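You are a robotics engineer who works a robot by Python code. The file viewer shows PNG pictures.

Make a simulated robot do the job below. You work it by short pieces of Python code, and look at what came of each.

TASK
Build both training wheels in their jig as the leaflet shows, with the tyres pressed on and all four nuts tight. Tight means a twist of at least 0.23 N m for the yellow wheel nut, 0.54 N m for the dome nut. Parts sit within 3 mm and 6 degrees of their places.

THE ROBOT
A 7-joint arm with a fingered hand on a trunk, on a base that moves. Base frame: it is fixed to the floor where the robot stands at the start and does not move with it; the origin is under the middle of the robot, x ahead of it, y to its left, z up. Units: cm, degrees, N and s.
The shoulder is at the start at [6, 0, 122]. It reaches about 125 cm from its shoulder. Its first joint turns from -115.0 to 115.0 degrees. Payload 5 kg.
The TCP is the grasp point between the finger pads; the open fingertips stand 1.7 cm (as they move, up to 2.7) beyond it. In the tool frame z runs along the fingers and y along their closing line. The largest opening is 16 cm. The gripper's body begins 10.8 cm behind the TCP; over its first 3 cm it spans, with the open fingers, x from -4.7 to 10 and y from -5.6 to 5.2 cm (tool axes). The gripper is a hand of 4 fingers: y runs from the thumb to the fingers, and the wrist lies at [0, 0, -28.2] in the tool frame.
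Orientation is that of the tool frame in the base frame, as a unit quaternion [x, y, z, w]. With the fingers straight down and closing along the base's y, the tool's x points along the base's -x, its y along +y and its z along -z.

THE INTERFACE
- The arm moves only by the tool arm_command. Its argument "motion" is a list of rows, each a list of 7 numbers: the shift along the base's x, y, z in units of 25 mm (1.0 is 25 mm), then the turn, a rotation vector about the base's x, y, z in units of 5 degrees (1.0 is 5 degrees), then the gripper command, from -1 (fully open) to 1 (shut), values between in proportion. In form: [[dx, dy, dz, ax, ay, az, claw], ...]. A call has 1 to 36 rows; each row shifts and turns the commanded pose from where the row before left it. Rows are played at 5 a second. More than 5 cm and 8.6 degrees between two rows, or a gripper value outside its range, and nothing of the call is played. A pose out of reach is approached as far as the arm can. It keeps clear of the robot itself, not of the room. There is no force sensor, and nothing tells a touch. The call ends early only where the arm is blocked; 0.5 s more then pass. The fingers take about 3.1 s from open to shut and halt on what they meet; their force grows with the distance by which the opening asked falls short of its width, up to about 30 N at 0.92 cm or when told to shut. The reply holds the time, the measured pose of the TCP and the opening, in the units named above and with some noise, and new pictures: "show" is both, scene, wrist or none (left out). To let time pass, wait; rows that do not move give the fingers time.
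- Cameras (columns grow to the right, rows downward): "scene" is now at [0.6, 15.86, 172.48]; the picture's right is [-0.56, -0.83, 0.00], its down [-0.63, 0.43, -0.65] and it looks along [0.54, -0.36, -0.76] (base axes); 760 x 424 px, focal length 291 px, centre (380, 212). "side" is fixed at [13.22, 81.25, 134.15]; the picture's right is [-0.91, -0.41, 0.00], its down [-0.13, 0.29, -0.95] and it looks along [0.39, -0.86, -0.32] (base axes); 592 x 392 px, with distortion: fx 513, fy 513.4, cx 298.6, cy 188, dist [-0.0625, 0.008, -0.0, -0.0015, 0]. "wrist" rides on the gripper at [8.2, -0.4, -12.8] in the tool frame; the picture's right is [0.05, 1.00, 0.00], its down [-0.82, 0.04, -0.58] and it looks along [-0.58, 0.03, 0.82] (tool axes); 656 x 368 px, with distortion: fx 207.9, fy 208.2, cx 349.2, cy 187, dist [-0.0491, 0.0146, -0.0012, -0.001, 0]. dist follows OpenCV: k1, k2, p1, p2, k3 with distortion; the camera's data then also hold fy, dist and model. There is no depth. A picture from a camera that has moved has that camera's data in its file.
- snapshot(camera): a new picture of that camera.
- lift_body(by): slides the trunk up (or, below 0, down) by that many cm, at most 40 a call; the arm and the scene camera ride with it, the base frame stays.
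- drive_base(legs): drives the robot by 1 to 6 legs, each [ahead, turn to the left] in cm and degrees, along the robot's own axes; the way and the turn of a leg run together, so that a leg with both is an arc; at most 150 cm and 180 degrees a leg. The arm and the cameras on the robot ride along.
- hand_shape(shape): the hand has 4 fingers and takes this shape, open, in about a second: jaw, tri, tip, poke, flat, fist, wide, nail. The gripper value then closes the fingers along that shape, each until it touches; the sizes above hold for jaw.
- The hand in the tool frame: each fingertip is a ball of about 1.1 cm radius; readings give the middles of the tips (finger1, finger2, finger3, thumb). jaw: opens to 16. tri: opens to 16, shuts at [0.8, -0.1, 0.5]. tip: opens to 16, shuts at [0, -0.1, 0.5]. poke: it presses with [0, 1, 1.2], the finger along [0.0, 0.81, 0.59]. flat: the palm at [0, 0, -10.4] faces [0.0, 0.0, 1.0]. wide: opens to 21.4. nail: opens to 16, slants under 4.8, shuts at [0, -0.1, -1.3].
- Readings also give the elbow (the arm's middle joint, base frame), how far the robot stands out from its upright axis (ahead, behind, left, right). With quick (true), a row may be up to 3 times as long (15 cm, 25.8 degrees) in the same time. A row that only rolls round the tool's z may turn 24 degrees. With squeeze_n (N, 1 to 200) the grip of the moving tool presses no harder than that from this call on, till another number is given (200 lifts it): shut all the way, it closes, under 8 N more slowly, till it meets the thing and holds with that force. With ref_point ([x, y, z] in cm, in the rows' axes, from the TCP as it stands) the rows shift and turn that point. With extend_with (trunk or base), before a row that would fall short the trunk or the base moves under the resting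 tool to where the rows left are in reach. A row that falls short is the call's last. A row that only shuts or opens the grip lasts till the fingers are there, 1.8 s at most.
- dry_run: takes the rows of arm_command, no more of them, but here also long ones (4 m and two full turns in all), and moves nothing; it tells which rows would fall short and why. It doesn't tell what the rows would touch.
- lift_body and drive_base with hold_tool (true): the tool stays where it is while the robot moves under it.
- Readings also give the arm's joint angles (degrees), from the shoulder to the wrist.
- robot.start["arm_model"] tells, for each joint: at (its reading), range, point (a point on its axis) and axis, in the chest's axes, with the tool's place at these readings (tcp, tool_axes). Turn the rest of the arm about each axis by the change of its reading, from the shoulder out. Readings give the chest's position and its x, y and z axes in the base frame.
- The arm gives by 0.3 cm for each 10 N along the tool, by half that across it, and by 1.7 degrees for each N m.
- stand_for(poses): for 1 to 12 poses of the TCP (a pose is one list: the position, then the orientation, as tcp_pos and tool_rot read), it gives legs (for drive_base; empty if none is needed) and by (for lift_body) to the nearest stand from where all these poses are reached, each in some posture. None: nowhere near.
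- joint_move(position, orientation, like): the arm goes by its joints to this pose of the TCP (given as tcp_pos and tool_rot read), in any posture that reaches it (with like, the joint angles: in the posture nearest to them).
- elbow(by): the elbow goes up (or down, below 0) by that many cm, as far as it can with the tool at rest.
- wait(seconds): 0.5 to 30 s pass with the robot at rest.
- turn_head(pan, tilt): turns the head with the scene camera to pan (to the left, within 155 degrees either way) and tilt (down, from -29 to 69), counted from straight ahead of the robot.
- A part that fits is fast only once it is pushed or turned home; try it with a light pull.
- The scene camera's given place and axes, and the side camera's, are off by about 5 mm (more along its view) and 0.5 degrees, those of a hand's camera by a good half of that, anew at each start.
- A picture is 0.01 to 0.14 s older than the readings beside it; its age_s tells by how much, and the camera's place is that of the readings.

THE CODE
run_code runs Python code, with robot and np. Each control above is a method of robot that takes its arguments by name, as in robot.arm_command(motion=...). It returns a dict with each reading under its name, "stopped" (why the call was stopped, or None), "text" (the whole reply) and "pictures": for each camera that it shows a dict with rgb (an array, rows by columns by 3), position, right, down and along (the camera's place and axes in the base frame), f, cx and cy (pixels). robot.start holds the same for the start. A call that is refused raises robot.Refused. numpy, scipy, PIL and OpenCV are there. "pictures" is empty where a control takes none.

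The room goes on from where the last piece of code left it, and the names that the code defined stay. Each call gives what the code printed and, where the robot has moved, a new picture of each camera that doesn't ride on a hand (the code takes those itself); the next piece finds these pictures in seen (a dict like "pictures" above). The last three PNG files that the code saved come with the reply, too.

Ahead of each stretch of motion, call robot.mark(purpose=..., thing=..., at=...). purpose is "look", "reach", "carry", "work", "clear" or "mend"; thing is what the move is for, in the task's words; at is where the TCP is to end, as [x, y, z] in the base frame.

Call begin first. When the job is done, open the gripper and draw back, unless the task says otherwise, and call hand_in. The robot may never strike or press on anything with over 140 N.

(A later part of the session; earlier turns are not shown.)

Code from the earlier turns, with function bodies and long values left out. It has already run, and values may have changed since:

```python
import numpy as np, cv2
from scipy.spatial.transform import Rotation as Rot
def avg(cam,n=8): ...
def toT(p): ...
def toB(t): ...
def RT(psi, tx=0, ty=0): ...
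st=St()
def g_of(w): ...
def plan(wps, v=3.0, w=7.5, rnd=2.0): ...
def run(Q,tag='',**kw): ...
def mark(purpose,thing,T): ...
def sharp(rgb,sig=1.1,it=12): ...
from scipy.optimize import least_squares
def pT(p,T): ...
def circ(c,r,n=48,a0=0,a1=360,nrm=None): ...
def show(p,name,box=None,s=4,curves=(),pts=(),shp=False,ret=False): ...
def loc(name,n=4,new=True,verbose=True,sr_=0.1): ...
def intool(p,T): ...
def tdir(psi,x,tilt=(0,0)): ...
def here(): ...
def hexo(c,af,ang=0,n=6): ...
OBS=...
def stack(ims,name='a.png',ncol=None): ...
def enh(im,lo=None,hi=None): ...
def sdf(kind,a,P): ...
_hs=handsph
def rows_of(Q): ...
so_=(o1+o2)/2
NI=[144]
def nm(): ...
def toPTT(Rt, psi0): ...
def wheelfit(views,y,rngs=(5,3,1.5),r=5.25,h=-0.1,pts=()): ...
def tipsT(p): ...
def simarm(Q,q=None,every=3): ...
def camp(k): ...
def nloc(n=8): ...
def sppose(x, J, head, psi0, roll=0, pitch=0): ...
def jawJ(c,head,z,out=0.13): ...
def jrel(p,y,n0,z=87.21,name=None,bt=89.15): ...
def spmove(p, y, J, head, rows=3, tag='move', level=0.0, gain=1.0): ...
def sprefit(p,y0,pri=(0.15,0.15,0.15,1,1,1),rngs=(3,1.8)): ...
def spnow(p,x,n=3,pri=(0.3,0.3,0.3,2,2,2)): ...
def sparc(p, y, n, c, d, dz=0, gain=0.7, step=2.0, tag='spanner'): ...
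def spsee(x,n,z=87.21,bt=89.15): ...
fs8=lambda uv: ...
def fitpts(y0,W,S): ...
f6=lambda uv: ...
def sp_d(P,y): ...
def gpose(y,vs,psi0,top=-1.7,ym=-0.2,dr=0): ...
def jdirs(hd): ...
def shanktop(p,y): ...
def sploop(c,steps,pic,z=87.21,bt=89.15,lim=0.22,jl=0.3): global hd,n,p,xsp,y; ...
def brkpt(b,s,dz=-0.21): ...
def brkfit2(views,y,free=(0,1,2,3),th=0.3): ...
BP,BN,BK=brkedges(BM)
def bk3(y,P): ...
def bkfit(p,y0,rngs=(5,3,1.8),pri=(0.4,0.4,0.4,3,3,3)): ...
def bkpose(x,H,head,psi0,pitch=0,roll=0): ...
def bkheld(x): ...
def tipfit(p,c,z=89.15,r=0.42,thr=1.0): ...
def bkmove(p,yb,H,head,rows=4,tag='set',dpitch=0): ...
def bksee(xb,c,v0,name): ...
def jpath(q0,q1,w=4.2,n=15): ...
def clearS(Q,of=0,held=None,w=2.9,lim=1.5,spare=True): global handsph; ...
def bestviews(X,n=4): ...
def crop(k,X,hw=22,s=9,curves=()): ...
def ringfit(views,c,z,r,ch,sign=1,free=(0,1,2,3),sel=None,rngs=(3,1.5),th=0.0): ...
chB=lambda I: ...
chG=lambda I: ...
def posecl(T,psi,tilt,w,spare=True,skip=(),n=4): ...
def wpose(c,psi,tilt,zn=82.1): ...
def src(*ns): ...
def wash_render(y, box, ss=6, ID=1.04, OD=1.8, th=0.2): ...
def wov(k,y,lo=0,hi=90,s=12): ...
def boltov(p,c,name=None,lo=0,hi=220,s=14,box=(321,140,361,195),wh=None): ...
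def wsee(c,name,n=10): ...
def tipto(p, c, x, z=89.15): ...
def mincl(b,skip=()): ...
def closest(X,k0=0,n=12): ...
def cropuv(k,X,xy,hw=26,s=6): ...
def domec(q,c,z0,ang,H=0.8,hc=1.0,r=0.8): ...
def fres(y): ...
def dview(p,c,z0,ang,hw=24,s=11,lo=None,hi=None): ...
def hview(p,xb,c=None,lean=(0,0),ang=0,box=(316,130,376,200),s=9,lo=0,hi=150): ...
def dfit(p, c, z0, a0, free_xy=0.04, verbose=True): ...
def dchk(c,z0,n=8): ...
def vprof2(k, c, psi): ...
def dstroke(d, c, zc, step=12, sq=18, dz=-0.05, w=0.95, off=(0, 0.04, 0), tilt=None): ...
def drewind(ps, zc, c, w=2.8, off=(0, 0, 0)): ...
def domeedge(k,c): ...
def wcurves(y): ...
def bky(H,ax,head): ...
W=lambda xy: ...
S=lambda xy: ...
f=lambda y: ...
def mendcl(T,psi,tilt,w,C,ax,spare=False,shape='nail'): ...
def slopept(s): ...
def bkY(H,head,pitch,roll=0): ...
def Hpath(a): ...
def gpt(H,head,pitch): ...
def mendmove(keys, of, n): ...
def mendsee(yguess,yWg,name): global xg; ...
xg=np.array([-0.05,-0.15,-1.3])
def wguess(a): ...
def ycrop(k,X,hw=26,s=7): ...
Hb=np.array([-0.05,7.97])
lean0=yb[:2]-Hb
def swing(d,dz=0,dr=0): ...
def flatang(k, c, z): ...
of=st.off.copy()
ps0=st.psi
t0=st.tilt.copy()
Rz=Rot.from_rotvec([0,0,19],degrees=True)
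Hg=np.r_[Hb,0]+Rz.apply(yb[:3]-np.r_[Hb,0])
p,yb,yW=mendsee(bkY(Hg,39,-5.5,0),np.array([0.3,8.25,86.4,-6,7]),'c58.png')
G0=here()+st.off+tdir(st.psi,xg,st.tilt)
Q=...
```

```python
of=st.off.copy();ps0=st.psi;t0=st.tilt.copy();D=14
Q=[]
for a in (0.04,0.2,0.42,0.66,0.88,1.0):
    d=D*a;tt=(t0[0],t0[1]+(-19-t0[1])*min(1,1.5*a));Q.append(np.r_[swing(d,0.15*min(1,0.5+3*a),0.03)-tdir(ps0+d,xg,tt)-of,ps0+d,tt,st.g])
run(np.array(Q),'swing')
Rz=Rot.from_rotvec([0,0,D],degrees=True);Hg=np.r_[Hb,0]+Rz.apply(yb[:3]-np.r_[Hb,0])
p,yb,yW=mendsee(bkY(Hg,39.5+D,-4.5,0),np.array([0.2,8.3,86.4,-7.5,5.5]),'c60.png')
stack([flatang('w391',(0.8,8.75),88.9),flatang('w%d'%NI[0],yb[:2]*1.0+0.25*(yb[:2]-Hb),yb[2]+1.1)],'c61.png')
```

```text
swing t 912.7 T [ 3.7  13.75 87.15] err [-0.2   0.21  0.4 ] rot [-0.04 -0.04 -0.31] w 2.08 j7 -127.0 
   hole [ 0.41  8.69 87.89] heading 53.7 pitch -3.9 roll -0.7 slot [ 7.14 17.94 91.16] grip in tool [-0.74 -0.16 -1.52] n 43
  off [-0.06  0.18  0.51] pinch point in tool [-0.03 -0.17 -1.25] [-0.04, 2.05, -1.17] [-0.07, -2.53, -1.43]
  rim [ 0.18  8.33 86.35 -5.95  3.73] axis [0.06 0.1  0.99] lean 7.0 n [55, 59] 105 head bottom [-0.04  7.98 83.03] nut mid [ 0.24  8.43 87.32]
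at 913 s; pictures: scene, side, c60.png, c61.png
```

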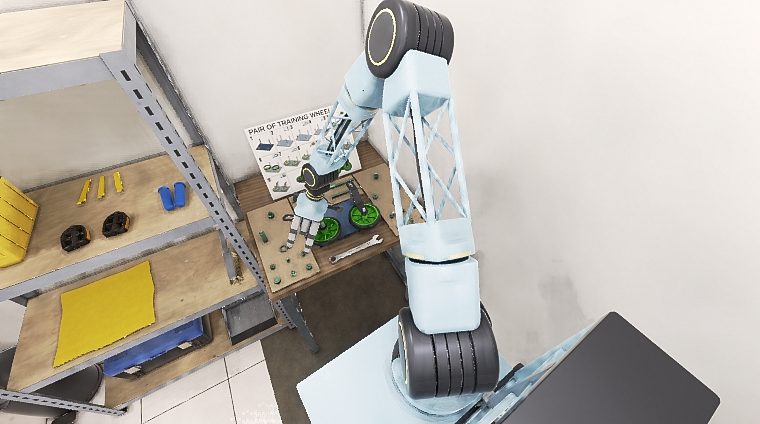

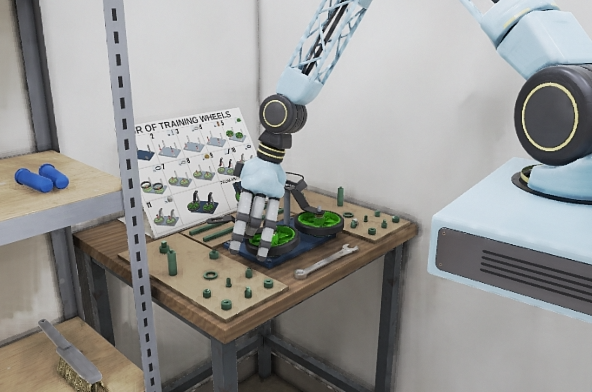

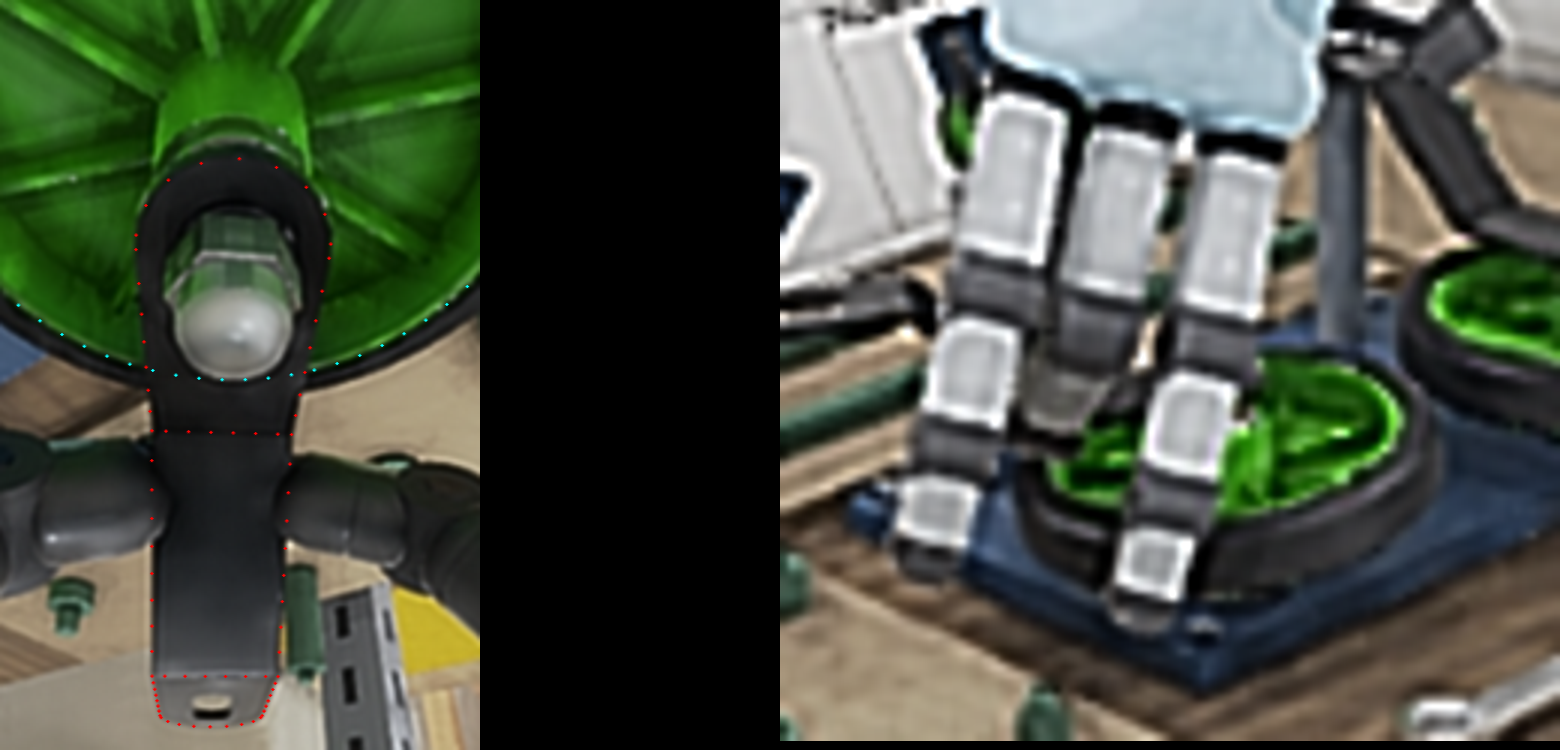

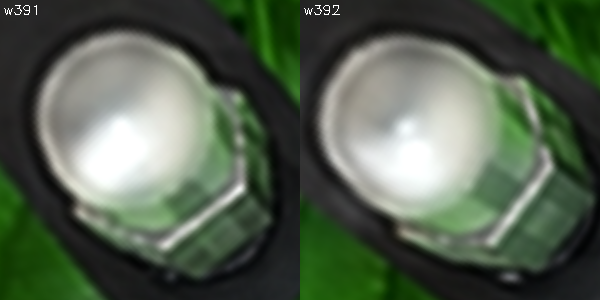

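```python
hd=53.7;dps=st.psi-hd;xg=np.array([-0.05,-0.16,-1.25]);of=st.off.copy()
Q=mendmove([(yb[:3],hd,-3.9,st.tilt[0],-19),(np.array([0.25,8.36,87.7]),hd,-4,st.tilt[0],-19),(np.array([0.08,8.1,87.5]),hd,-1.5,st.tilt[0],-19)],of,5);print(Q[:,:3]-here())
run(Q,'upright')
p,yb,yW=mendsee(bkY([0.08,8.1,87.55],hd,-2,0),np.array([0.03,8.05,86.15,-1,1]),'c62.png')
stack([flatang('w392',(0.5,8.85),89.0),flatang('w%d'%NI[0],yb[:2]*1.0+0.25*(yb[:2]-Hb),yb[2]+1.1)],'c63.png')
```

```text
[[-0.03 -0.11 -0.06]
 [-0.11 -0.28 -0.16]
 [-0.2  -0.43 -0.19]
 [-0.29 -0.57 -0.17]
 [-0.34 -0.64 -0.16]]
upright t 914.1 T [ 3.51 13.12 87.14] err [-0.05  0.22  0.55] rot [-0.12  0.07 -0.33] w 0.01 j7 -127.3 
   hole [-0.18  8.07 87.57] heading 53.3 pitch -3.5 roll 1.1 slot [ 6.72 17.18 90.91] grip in tool [-0.52  0.   -1.49] n 6
  off [0.   0.21 0.48] pinch point in tool [ 0.18  0.   -1.21] [0.01, 0.8, -1.23] [-0.03, -1.28, -1.36]
  rim [-0.06  8.21 85.83  2.2  -2.56] axis [-0.04 -0.04  1.  ] lean 3.4 n [3, 24] 25 head bottom [ 0.09  8.33 82.49] nut mid [-0.1   8.17 86.8 ]
at 914 s; pictures: scene, side, c62.png, c63.png
```

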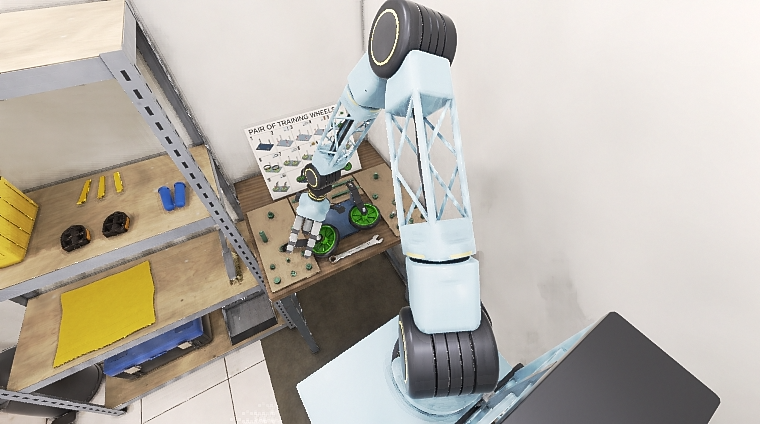

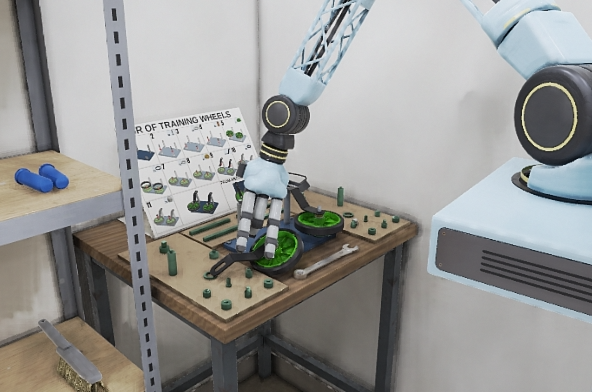

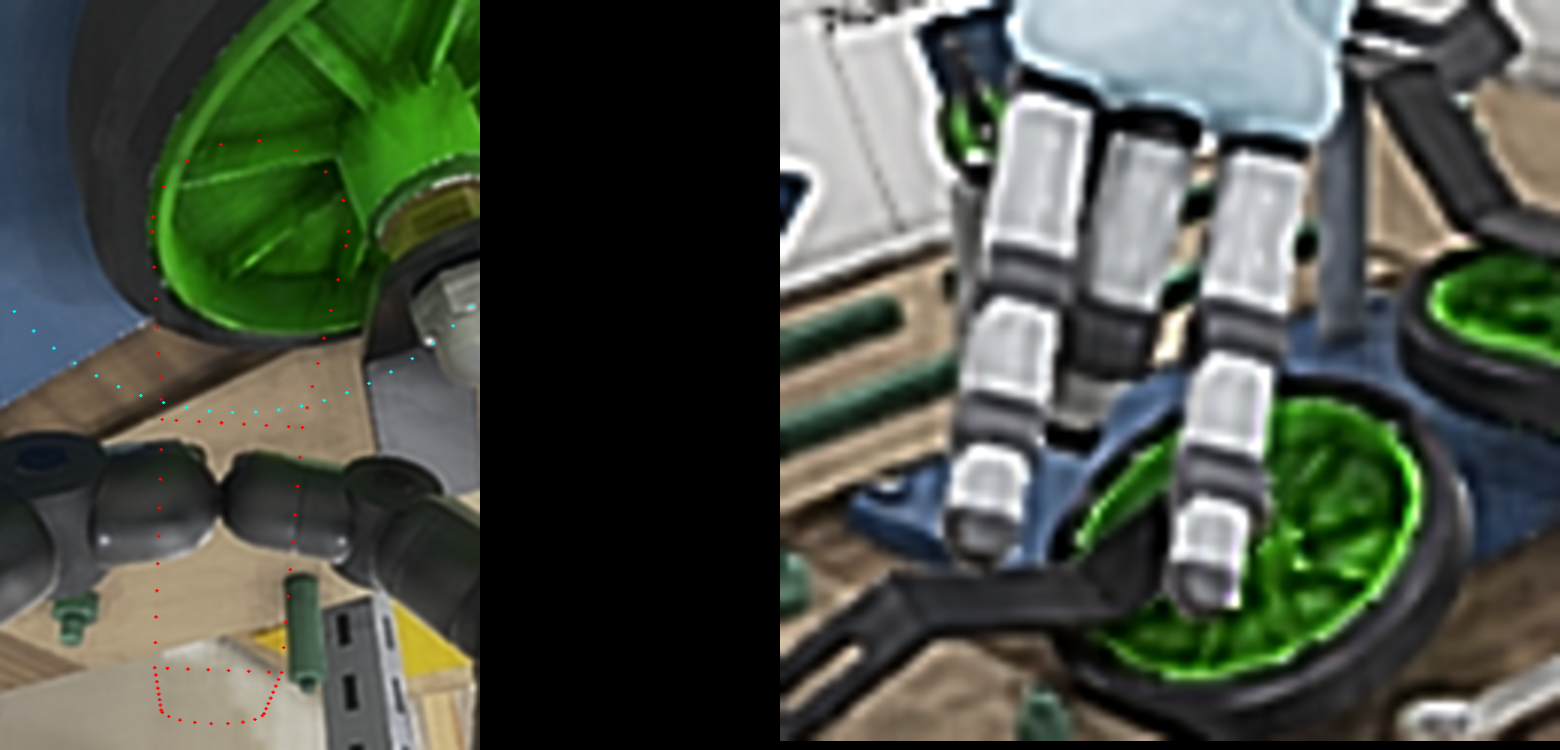

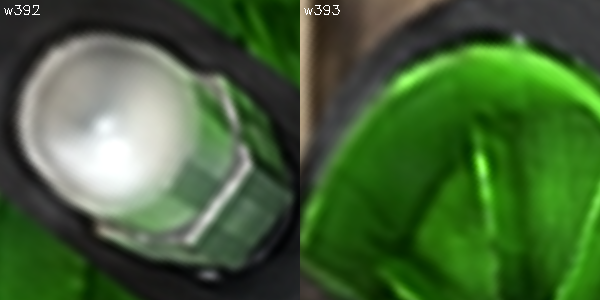

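```python
ps_=avg('side',12);show(ps_,'c64.png',(190,185,350,305),s=7,shp=True)
p=loc(nm(),n=12);show(p,'c65.png',(250,0,650,300),s=3,shp=True)
sc=avg('scene',8);show(sc,'c66.png',(270,190,390,280),s=9,shp=True)
print(st.last['fingertips'],tipsT(p))
```

```text
loc w394 n 107 med 0.09 dv [ 0.01 -0.01 -0.01  0.03  0.03  0.05] sd [0.03 0.02 0.02] tool [ 3.57 13.1  87.07] off [0.   0.21 0.48] roff [ 0.04  0.08 -0.31]
[[2.98, 12.38, -1.36], [0.01, 0.8, -1.23], [-3.05, 12.41, -1.37], [-0.03, -1.28, -1.36]] [[-8.34 17.78 87.68]
 [ 2.7  13.23 88.25]
 [-4.96 22.37 89.66]
 [ 4.38 11.99 88.34]]
at 914 s; pictures: c64.png, c65.png, c66.png
```

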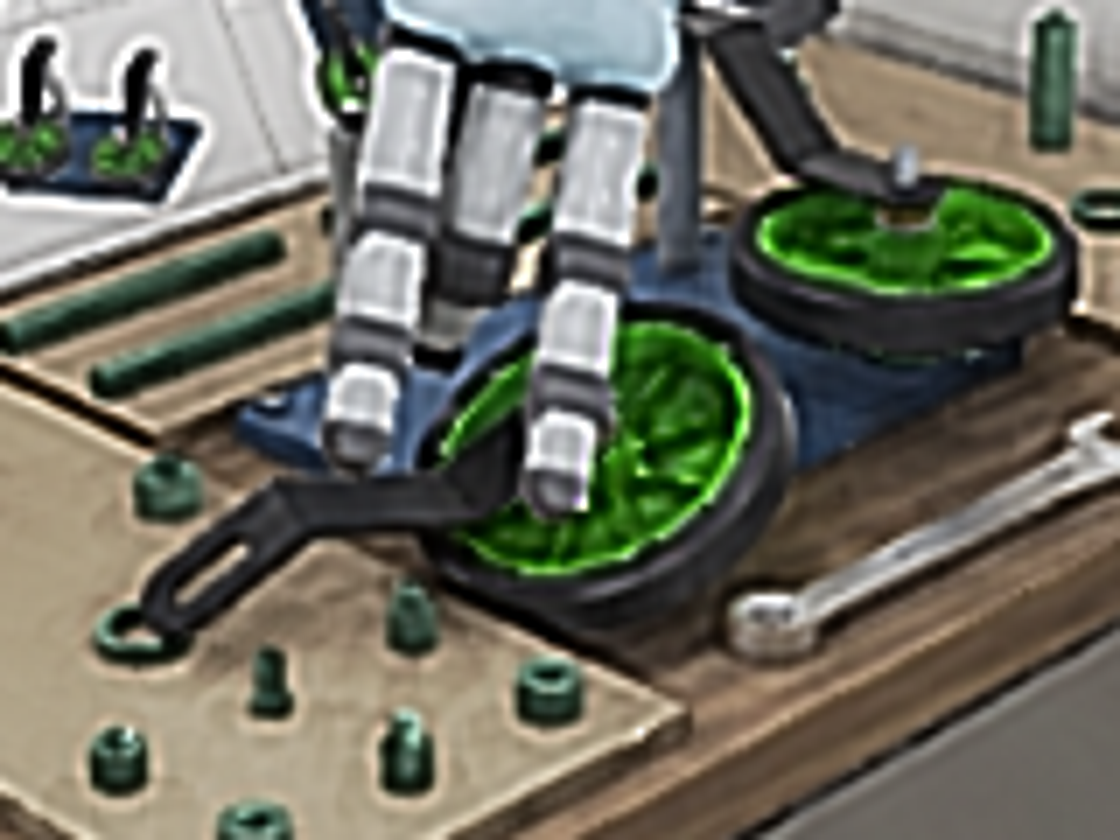

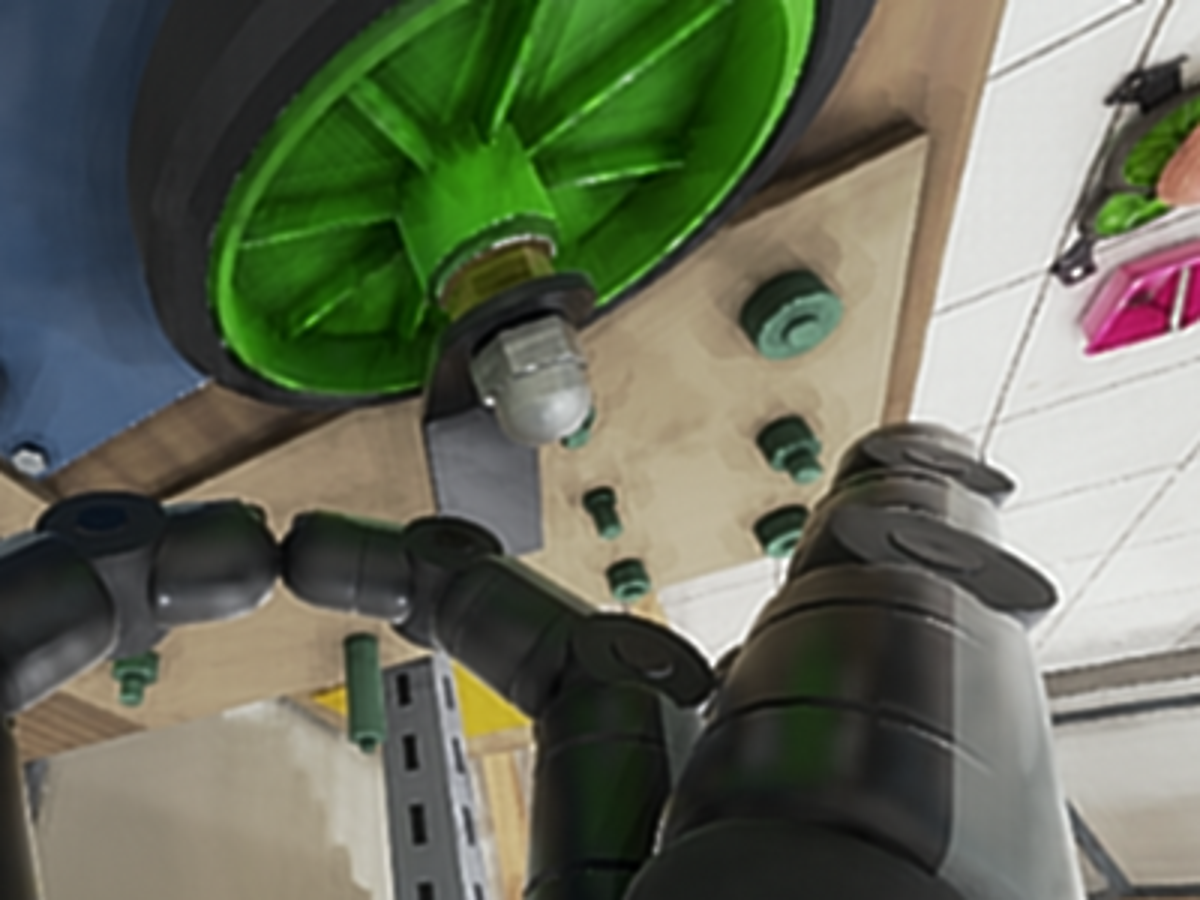

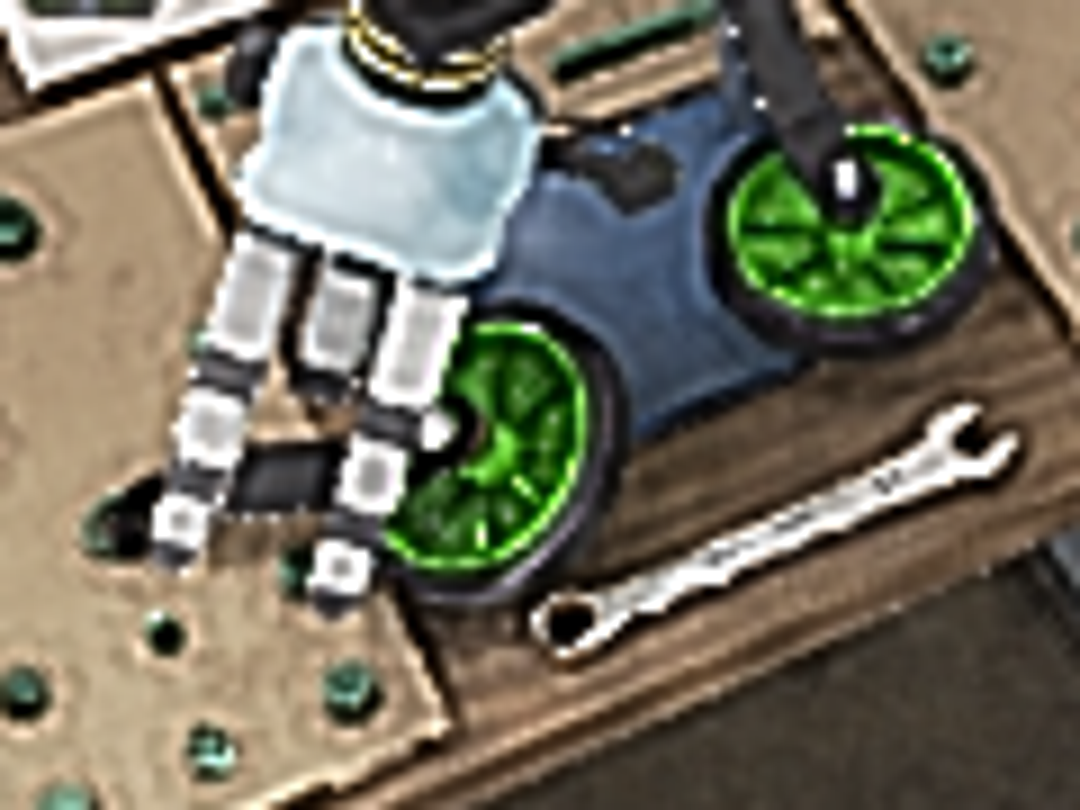

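```python
best=None
for y0 in([-2,10.5,84.8,-33,5],[-1.5,10,85,-35,10],[-2.5,11,84.5,-30,0],[-2,10,85.2,-38,0]):
    w,a=wheelfit([(p,np.zeros(2),1,2,1),(ps_,so_,1,2,0.6)],y0,rngs=(14,9,6,3,1.5))
    if best is None: best=(w,a)
yW,ax=best
stack([show(p,'',(280,0,560,200),s=3,ret=True,shp=True,curves=wcurves(yW)[:3]),show(ps_,'',(200,215,320,290),s=7,ret=True,shp=True,curves=[pT(ps_,c)+so_ for c in wcurves(yW)[:3]])],'c67.png',1)
```

```text
rim [ -2.7   10.4   84.91 -26.81  -1.17] axis [-0.02  0.45  0.89] lean 26.8 n [59, 59] 103 head bottom [-2.64  8.89 81.92] nut mid [-2.72 10.84 85.77]
  rim [ -2.7   10.4   84.91 -26.82  -1.18] axis [-0.02  0.45  0.89] lean 26.8 n [59, 59] 104 head bottom [-2.64  8.89 81.92] nut mid [-2.72 10.84 85.77]
  rim [ -2.7   10.4   84.91 -26.81  -1.17] axis [-0.02  0.45  0.89] lean 26.8 n [59, 59] 103 head bottom [-2.64  8.89 81.92] nut mid [-2.72 10.84 85.77]
  rim [ -2.7   10.4   84.91 -26.82  -1.17] axis [-0.02  0.45  0.89] lean 26.8 n [59, 59] 103 head bottom [-2.64  8.89 81.92] nut mid [-2.72 10.84 85.77]
at 914 s; pictures: c67.png
```

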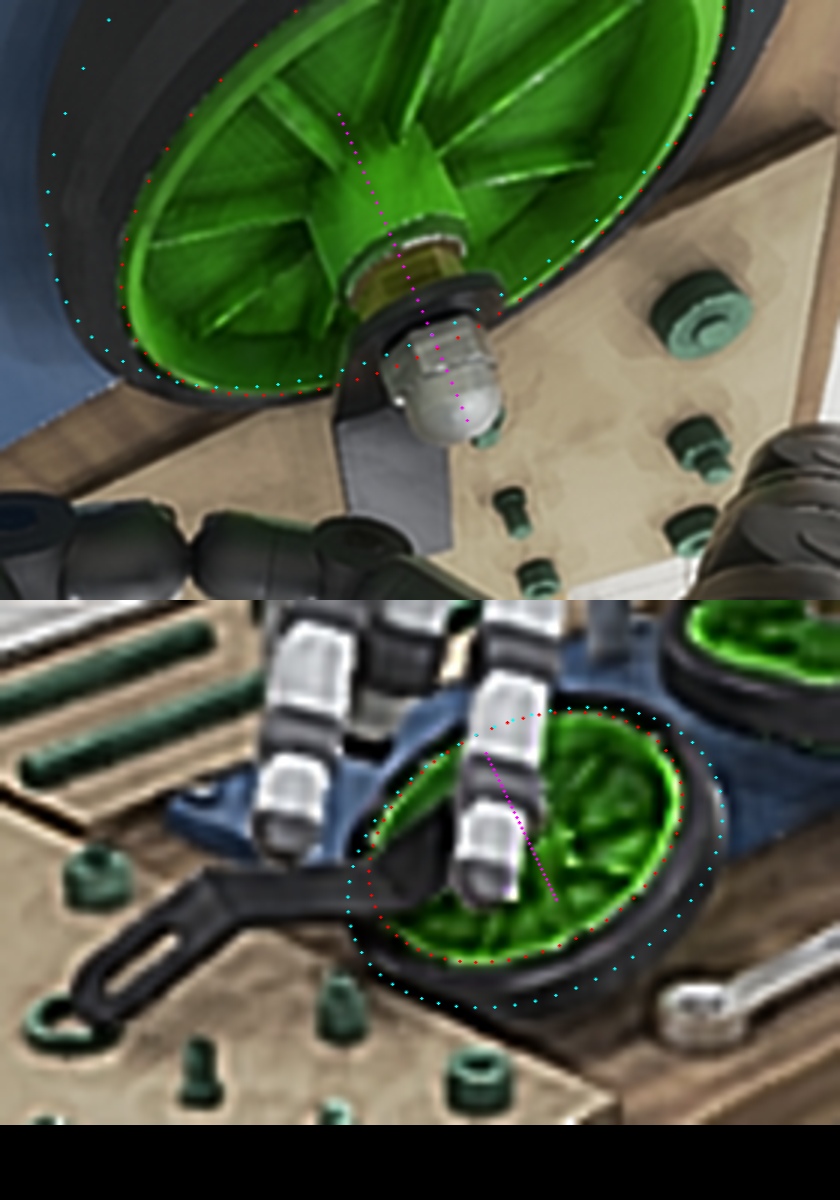

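```python
H0=yW[:3]+ax*1.42
S=lambda xy:np.array([190,185])+(np.array(xy)+.5)/7-.5
W=lambda xy:np.array([250,0])+(np.array(xy)+.5)/3-.5
pw=[([4.46,-1.5,0],W((428,422))),([8.64,1.5,4.04],W((542,548)))]
pS=[([8.64,-1.5,4.04],S((275,478))),([8.64,1.5,4.04],S((308,532))),([4.46,-1.5,0],S((440,478))),([4.46,1.5,0],S((470,520))),([14.17,0,4.04],S((155,622)))]
f=lambda y:np.r_[np.ravel([pT(p,bk3(y,[a]))[0]-b for a,b in pw]),np.ravel([pT(ps_,bk3(y,[a]))[0]+so_-b for a,b in pS]),(y[:3]-H0)/0.15]
so=least_squares(f,bky(H0,ax,70),loss='soft_l1');yb=so.x;print(so.fun.round(1))
yb=bkfit(p,yb,rngs=(3,1.8),pri=(0.12,0.12,0.12,1.5,1.5,1.5))
for s,z in((0,0),(4.46,0),(8.64,4.04),(14.17,4.04)): print(s,bk3(yb,[[s,0,z]])[0])
# bolt frame: z along the wheel's axis, x along the bracket
ex=Rot.from_rotvec(yb[3:],degrees=True).apply([1,0,0]);ex-=ax*(ex@ax);ex/=np.linalg.norm(ex);Fm=np.c_[ex,np.cross(ax,ex),ax];print('bracket dir',ex)
def hexB(h_,ang,C=yW[:3]): return C+hexo([0,0,h_],1.7,ang,1)@Fm.T
ims=[show(p,'',(385,65,465,155),s=7,ret=True,shp=True)]
for a in(-20,):
    ims.append(show(p,'',(385,65,465,155),s=7,ret=True,shp=True,curves=[hexB(0.32,a),hexB(1.12,a),hexB(1.8,a+18),hexB(2.6,a+18),bk3(yb,BP)]))
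stack(ims,'c68.png')
```

```text
[-1.7 -0.7  0.6  0.5 -0.2  0.4  0.5  0.3  0.1 -0.6  1.6  0.7 -1.3 -0.2 -0.2  1.8  0.7]
   hole [-2.82 11.44 86.33] heading 64.6 pitch -32.5 roll -9.3 slot [ 1.45 22.22 83.67] grip in tool [0.28 5.5  3.06] n 19
0 [-2.82 11.44 86.33]
4.46 [-1.2  14.84 83.94]
8.64 [ 0.53 20.28 85.04]
14.17 [ 2.53 24.49 82.07]
bracket dir [ 0.36  0.83 -0.41]
at 914 s; pictures: c68.png
```

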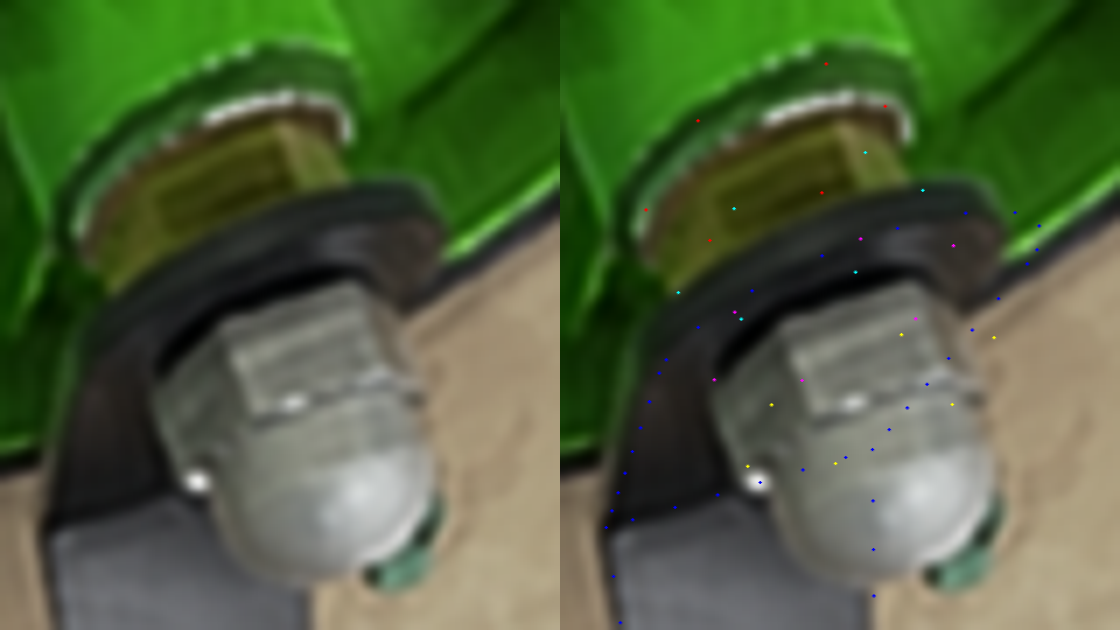

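```python
W7=lambda xy:np.array([385,65])+(np.array(xy)+.5)/7-.5
ob=[('d',0,(160,378)),('d',0,(222,322)),('d',0,(345,283)),('d',1,(195,482)),('d',1,(255,418)),('d',1,(378,378)),('y',0,(278,122)),('y',0,(138,178))]
def bm(x):
    Rw=Rot.from_rotvec([x[3],x[4],0],degrees=True);f=lambda P:x[:3]+Rw.apply(P)
    return {('d',0):f(hexo([0,0,x[7]],1.7,x[5],1)),('d',1):f(hexo([0,0,x[7]+0.8],1.7,x[5],1)),('y',0):f(hexo([0,0,0.32],1.7,x[6],1)),('y',1):f(hexo([0,0,1.12],1.7,x[6],1))},f
def fr(x):
    m,f=bm(x);r=[]
    for a,b,xy in ob:
        d=pT(p,m[(a,b)])-W7(xy);r.append(d[np.argmin((d**2).sum(1))])
    return np.r_[np.ravel(r),(x[:3]-yW[:3])/0.25,(x[3:5]-yW[3:])/3,(x[7]-1.75)/0.15]
so=min((least_squares(fr,np.r_[yW,a,a+12,1.75],loss='soft_l1') for a in range(0,60,10)),key=lambda s:s.cost);x=so.x;print(x,so.cost,so.fun.round(1))
m,f=bm(x);Rw=Rot.from_rotvec([x[3],x[4],0],degrees=True);e=Rw.inv().apply(ex);print('bracket heading in the levelled frame %.1f'%np.degrees(np.arctan2(e[1],e[0])),'dome %.1f yellow %.1f'%(x[5]%60,x[6]%60))
show(p,'c69.png',(385,65,465,155),s=9,shp=True,curves=list(m.values())+[f(circ([0,0,0.3],1.07,24)[0]),f(circ([0,0,1.42],1.5,30)[0])])
```

```text
[ -2.74  10.87  84.85 -29.1    1.58  47.41  56.7    1.71] 6.042185427030407 [-0.3  2.  -0.3  0.4  0.7 -0.7 -1.1 -0.2 -0.4  0.3  1.  -0.6 -0.8 -0.4  1.4  0.1 -0.2  1.9 -0.2 -0.8  0.9 -0.3]
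bracket heading in the levelled frame 68.3 dome 47.4 yellow 56.7
at 914 s; pictures: c69.png
```

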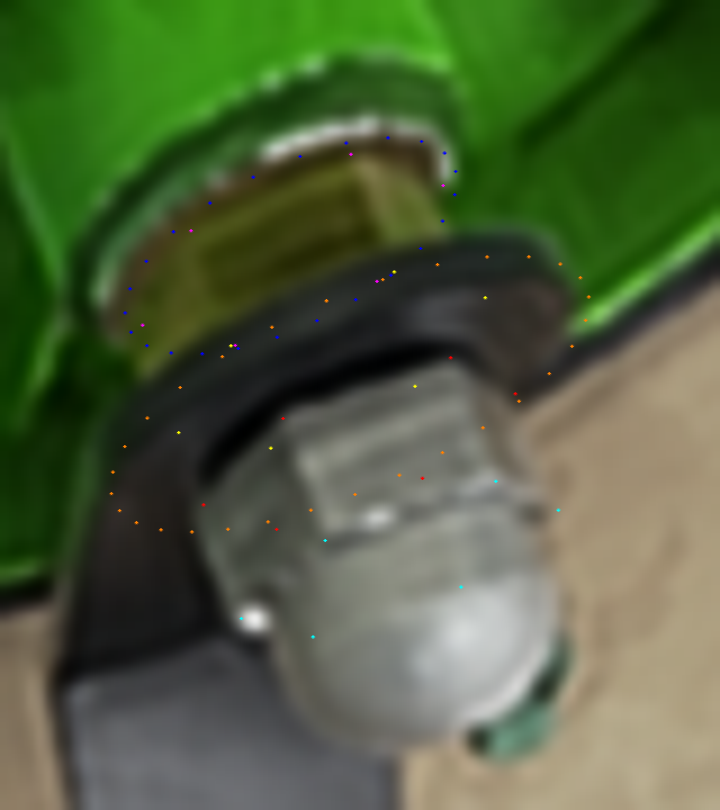

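```python
def Rlev(ax): return Rot.align_vectors([ax],[[0,0,1]])[0]
def Rtool0(psi):
    a=np.radians(psi);return np.array([[-np.cos(a),-np.sin(a),0],[-np.sin(a),np.cos(a),0],[0,0,-1]])
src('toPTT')
def wheelgrip(C,ax,psi,hz=-0.5):
    Rt=Rlev(ax).as_matrix()@Rtool0(psi);q=toPTT(Rt,psi);return C+hz*ax+Rt@np.array([0,0.03,0]),q[0],(q[1],q[2])
bkS=np.vstack([[[s,t,np.interp(s,[-2,4.46,8.64,15],[0,0,4.04,4.04])-0.15] for t in(-1.3,-0.65,0,0.65,1.3)] for s in np.arange(-1,14.1,0.5)])
def asmcl(Q,C,ax,yb,of=0,shape=None,spare=False,w=None):
    Q=np.vstack([np.r_[here(),st.psi,st.tilt,st.g],Q]) if len(Q)>1 else Q
    if len(Q)>1: Q=np.array([np.interp(np.linspace(0,len(Q)-1,3*len(Q)),np.arange(len(Q)),Q[:,k]) for k in range(7)]).T
    B=bk3(yb,bkS);best={}
    for i,q in enumerate(Q):
        S=_hs(8*(1-q[6]) if w is None else w,shape or st.shape,spare);P=toT(toB(q[:3]+of)+RT(*q[3:6]).apply(S[:,:3]));d=P-C;h_=d@ax;r=np.linalg.norm(d-np.outer(h_,ax),axis=1)
        o={k:sdf(kd,a,P)-S[:,3] for k,(kd,a) in OBS.items()}
        o['wheel']=np.hypot(np.maximum(r-6.35,0),np.maximum(np.maximum(h_+0.1,-2.2-h_),0))-S[:,3];o['nut']=np.hypot(np.maximum(r-1.0,0),np.maximum(h_-3.9,0))-S[:,3]
        o['bracket']=np.linalg.norm(P[:,None]-B[None],axis=2).min(1)-0.25-S[:,3]
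        for k,v in o.items():
            if v.min()<best.get(k,(2.0,))[0]: best[k]=(round(float(v.min()),2),'%d%%'%(100*i/len(Q)),S[v.argmin(),:3].round(0).tolist())
    print('  clear:',best);return best
C=np.array([-2.7,10.5,84.9])
for a in(75,82,88):
    Tg,ps,tl=wheelgrip(C,ax,a);print(a,Tg,ps,tl)
    for w in(16,12.6): asmcl(np.array([np.r_[Tg,ps,tl,g_of(w)]]),C,ax,yb,shape='jaw')
Tg,ps,tl=wheelgrip(C,ax,82);of=st.off.copy()
Q1=plan([(here()+[-0.5,0.3,4],None,None,None),(np.array([-1.5,14,96.5])-of,68,None,(0,5))],v=2.4,w=6,rnd=2);asmcl(Q1,C,ax,yb,of,spare=True,w=1)
q=simarm(Q1,every=9)
Q2=np.array([np.r_[Tg+ax*d-of,ps,tl,-1] for d in(9,6,3,0)]);simarm(Q2,q,every=1)
print(BP[BK==1].round(2)[:-12])
```

```text
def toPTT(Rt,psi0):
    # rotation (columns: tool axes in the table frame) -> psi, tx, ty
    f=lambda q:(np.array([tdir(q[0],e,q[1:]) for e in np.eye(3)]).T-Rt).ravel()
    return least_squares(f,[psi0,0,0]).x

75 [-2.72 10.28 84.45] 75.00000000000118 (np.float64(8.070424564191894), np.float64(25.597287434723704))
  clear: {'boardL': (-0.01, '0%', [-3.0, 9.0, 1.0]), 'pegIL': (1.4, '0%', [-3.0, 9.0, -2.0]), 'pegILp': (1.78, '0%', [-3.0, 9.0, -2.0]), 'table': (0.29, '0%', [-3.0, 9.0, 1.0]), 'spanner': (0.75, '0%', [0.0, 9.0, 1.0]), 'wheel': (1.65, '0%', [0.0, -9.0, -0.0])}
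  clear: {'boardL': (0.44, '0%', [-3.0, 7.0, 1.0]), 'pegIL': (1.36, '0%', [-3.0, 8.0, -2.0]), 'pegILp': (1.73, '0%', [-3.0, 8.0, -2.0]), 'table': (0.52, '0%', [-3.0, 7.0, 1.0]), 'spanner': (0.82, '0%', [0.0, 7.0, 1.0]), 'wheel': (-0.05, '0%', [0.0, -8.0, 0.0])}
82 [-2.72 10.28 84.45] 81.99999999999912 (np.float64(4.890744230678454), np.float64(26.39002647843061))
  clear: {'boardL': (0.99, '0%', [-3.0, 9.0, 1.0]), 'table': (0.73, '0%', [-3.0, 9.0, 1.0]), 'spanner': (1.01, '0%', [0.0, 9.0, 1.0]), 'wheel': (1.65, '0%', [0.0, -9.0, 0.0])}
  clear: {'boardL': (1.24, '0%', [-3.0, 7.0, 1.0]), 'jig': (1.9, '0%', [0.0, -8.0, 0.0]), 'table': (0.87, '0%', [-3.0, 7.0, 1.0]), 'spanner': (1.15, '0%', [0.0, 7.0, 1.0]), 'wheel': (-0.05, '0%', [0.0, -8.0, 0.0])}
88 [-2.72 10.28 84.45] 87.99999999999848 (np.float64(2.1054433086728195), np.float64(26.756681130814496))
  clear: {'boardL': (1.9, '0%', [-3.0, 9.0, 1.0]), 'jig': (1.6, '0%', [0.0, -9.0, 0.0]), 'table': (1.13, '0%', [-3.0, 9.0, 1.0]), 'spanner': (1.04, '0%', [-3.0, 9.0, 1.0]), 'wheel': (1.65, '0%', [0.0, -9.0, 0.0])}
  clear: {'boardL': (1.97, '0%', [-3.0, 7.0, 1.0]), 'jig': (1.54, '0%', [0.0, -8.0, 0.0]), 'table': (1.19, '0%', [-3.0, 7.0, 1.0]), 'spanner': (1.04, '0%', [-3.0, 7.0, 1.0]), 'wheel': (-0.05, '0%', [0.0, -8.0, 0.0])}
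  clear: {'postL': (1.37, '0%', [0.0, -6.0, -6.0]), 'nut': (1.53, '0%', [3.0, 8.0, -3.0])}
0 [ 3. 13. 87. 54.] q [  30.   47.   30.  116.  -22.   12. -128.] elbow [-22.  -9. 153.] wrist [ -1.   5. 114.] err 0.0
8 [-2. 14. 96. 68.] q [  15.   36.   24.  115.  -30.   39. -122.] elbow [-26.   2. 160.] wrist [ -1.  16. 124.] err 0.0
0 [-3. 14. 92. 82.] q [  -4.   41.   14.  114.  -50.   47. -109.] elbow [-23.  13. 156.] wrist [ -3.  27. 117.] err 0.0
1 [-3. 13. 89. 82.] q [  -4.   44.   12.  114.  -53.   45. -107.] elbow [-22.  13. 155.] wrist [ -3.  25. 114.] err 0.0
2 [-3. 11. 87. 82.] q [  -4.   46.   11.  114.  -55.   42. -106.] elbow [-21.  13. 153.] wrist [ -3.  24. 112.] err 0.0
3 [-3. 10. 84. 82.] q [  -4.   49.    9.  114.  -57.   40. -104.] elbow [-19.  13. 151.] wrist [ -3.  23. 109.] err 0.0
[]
at 914 s; pictures: none, as the robot has not moved
```

```python
Tg,ps,tl=wheelgrip(C,ax,92);of=st.off.copy();print(Tg,ps,tl)
mark('mend','left wheel (lift by its tyre)',Tg)
Q=plan([(here()+[-0.5,0.3,4.5],None,None,None),(np.array([-1.0,14,94.5])-of,72,None,(0,6)),(Tg+ax*8.5-of,ps,None,tl)],v=2.4,w=7,rnd=2.5);b=asmcl(Q,C,ax,yb,of,spare=True,w=1)
print(robot.dry_run(motion=rows_of(Q))['text'][:120])
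if mincl(b)>1.0:
    run(Q,'over');r=robot.hand_shape(shape='jaw');st.shape='jaw';st.g=-1;st.last=r
    p=loc(nm(),n=12);print(st.last['fingertips'],st.last['joint angles'])
    sd=avg('side',6);yW,ax=wheelfit([(p,np.zeros(2),1,2,1),(ps_,so_,1,2,0.6)],yW,rngs=(6,3,1.5))
    show(p,'c70.png',(220,20,480,300),s=4,shp=True,curves=wcurves(yW)[:2]+[bk3(yb,BP)])
```

```text
[-2.72 10.27 84.45] 92.00000000000071 (np.float64(0.2338628298092537), np.float64(26.838371501247988))
  clear: {'postL': (1.37, '0%', [0.0, -6.0, -6.0]), 'nut': (1.53, '0%', [3.0, 8.0, -3.0])}
every row is in reach
fingertips at the last pose, as now bent (base frame): [[48.7, -6.2, 94.6], [60.6, -7.0, 93.1], [5
over t 916.8 T [-2.94 14.09 91.9 ] err [-0.05  0.19  0.34] rot [ 0.04 -0.16 -0.24] w 0.01 j7 -119.7 
 loc w395 n 196 med 0.10 dv [-0.01  0.08  0.03  0.04 -0.11 -0.07] sd [0.02 0.03 0.02] tool [-2.98 14.01 92.02] off [-0.09  0.11  0.46] roff [-0.07 -0.2  -0.26]
[[2.96, 8.99, 0.63], [0.01, 8.31, 0.82], [-2.96, 9.08, 0.51], [-0.05, -8.76, 0.57]] [-5.9, 41.1, 11.9, 114.4, -49.1, 46.5, -119.6]
  rim [ -2.75  10.39  85.04 -26.13  -3.05] axis [-0.05  0.44  0.9 ] lean 26.3 n [82, 59] 136 head bottom [-2.58  8.92 82.03] nut mid [-2.8  10.82 85.9 ]
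at 918 s; pictures: scene, side, c70.png
```

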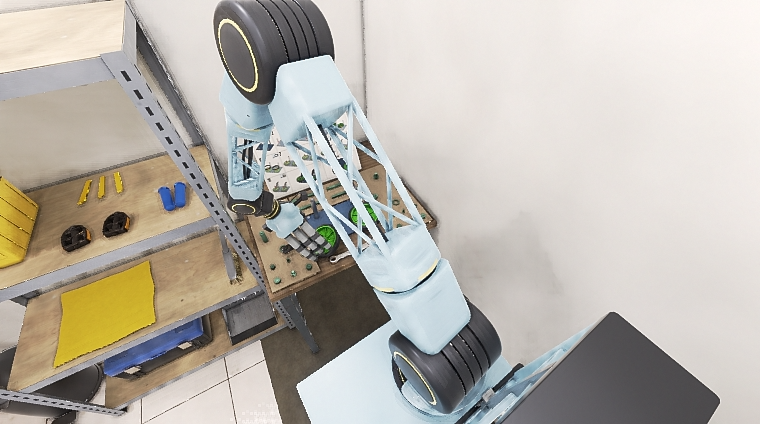

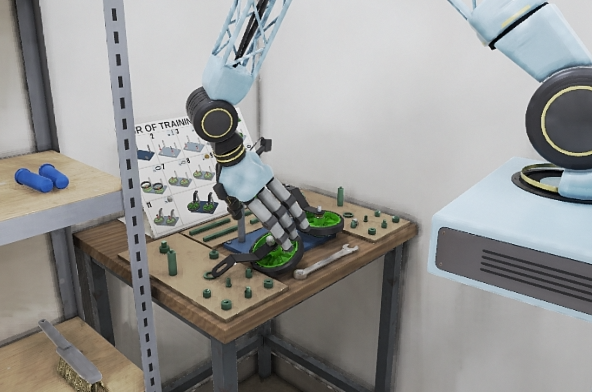

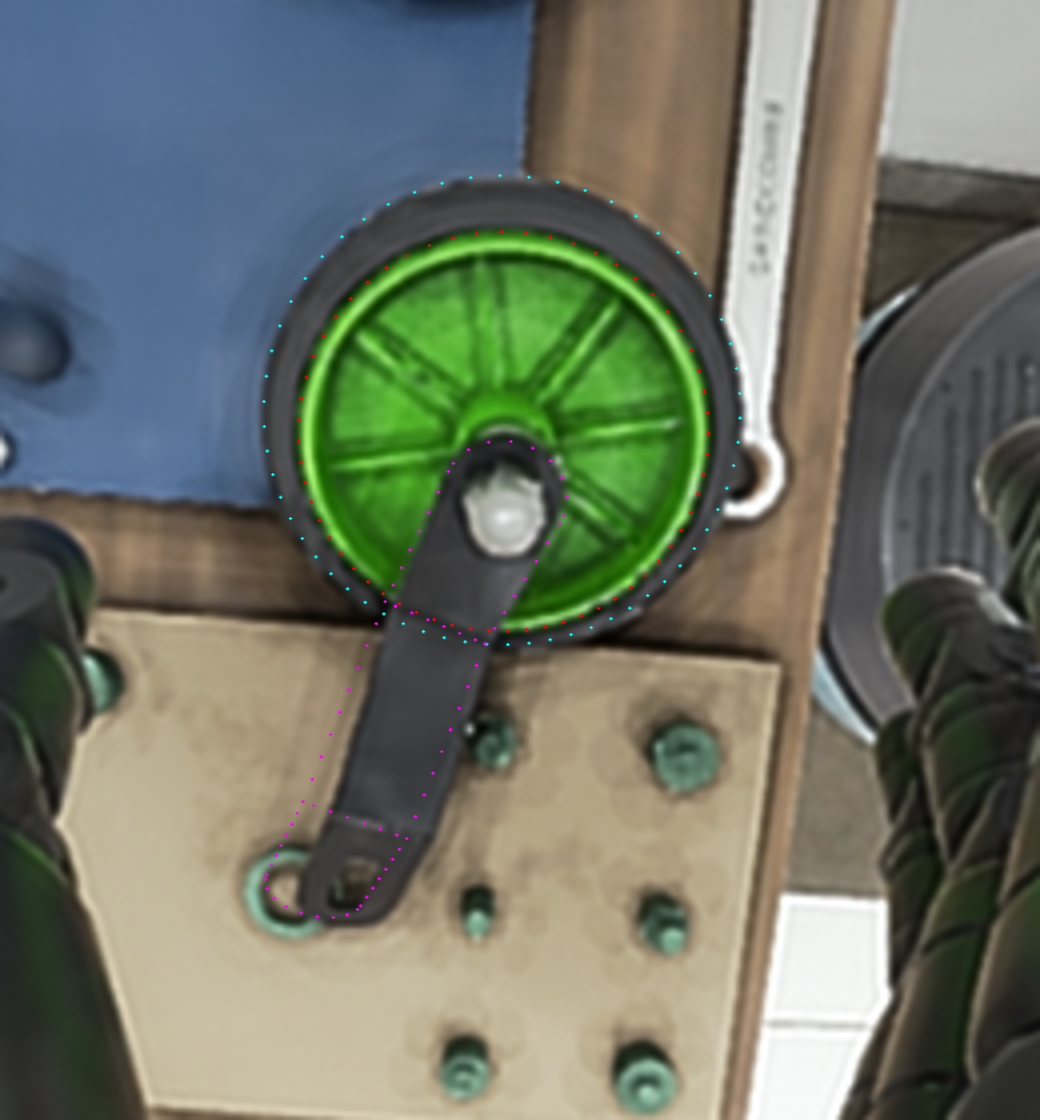

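```python
yb=bkfit(p,yb,rngs=(9,6,3,1.8),pri=(0.15,0.15,0.15,4,4,4))
C=yW[:3].copy();Tg,ps,tl=wheelgrip(C,ax,92,hz=-0.3);of=st.off.copy()
Q=plan([(Tg+ax*3-of,ps,15,tl),(Tg-of,ps,14.2,tl)],v=1.4,rnd=1);b=asmcl(Q,C,ax,yb,of)
if mincl(b)>0.5:
    run(Q,'down');p=loc(nm(),n=10);print(st.last['fingertips'])
    yW,ax=wheelfit([(p,np.zeros(2),1,2,1),(ps_,so_,1,2,0.6)],yW,rngs=(3,1.5))
    print('rim in tool',intool(p,yW[:3]),'axis in tool',intool(p,yW[:3]+ax)-intool(p,yW[:3]))
    show(p,'c71.png',(150,30,550,330),s=3,shp=True,curves=wcurves(yW)[:2]+[bk3(yb,BP)])
```

```text
hole [-2.81 11.36 85.96] heading 68.4 pitch -31.4 roll -11.5 slot [ 0.58 22.49 83.48] grip in tool [-6.36 -2.11  5.85] n 57
  clear: {'wheel': (0.75, '96%', [0.0, -8.0, 0.0]), 'spanner': (0.84, '96%', [-3.0, 8.0, 1.0]), 'table': (1.49, '96%', [-3.0, 8.0, 1.0]), 'jig': (1.89, '96%', [0.0, -8.0, 0.0])}
down t 919.8 T [-2.7  10.42 84.82] err [-0.02  0.28  0.52] rot [ 0.12 -0.1  -0.4 ] w 14.66 j7 -112.9 
 loc w396 n 129 med 0.11 dv [-0.01  0.03 -0.08 -0.02  0.06  0.  ] sd [0.02 0.02 0.01] tool [-2.73 10.33 84.78] off [-0.05  0.19  0.48] roff [ 0.06  0.02 -0.41]
[[3.07, 8.29, 0.71], [-0.07, 8.29, 0.68], [-2.96, 8.32, 0.66], [0.03, -8.52, 0.53]]
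  rim [ -2.73  10.33  84.93 -26.41  -3.16] axis [-0.05  0.44  0.89] lean 26.6 n [82, 62] 131 head bottom [-2.56  8.84 81.94] nut mid [-2.79 10.76 85.8 ]
rim in tool [ 0.07 -0.   -0.13] axis in tool [-0.01  0.01 -1.  ]
at 920 s; pictures: scene, side, c71.png
```

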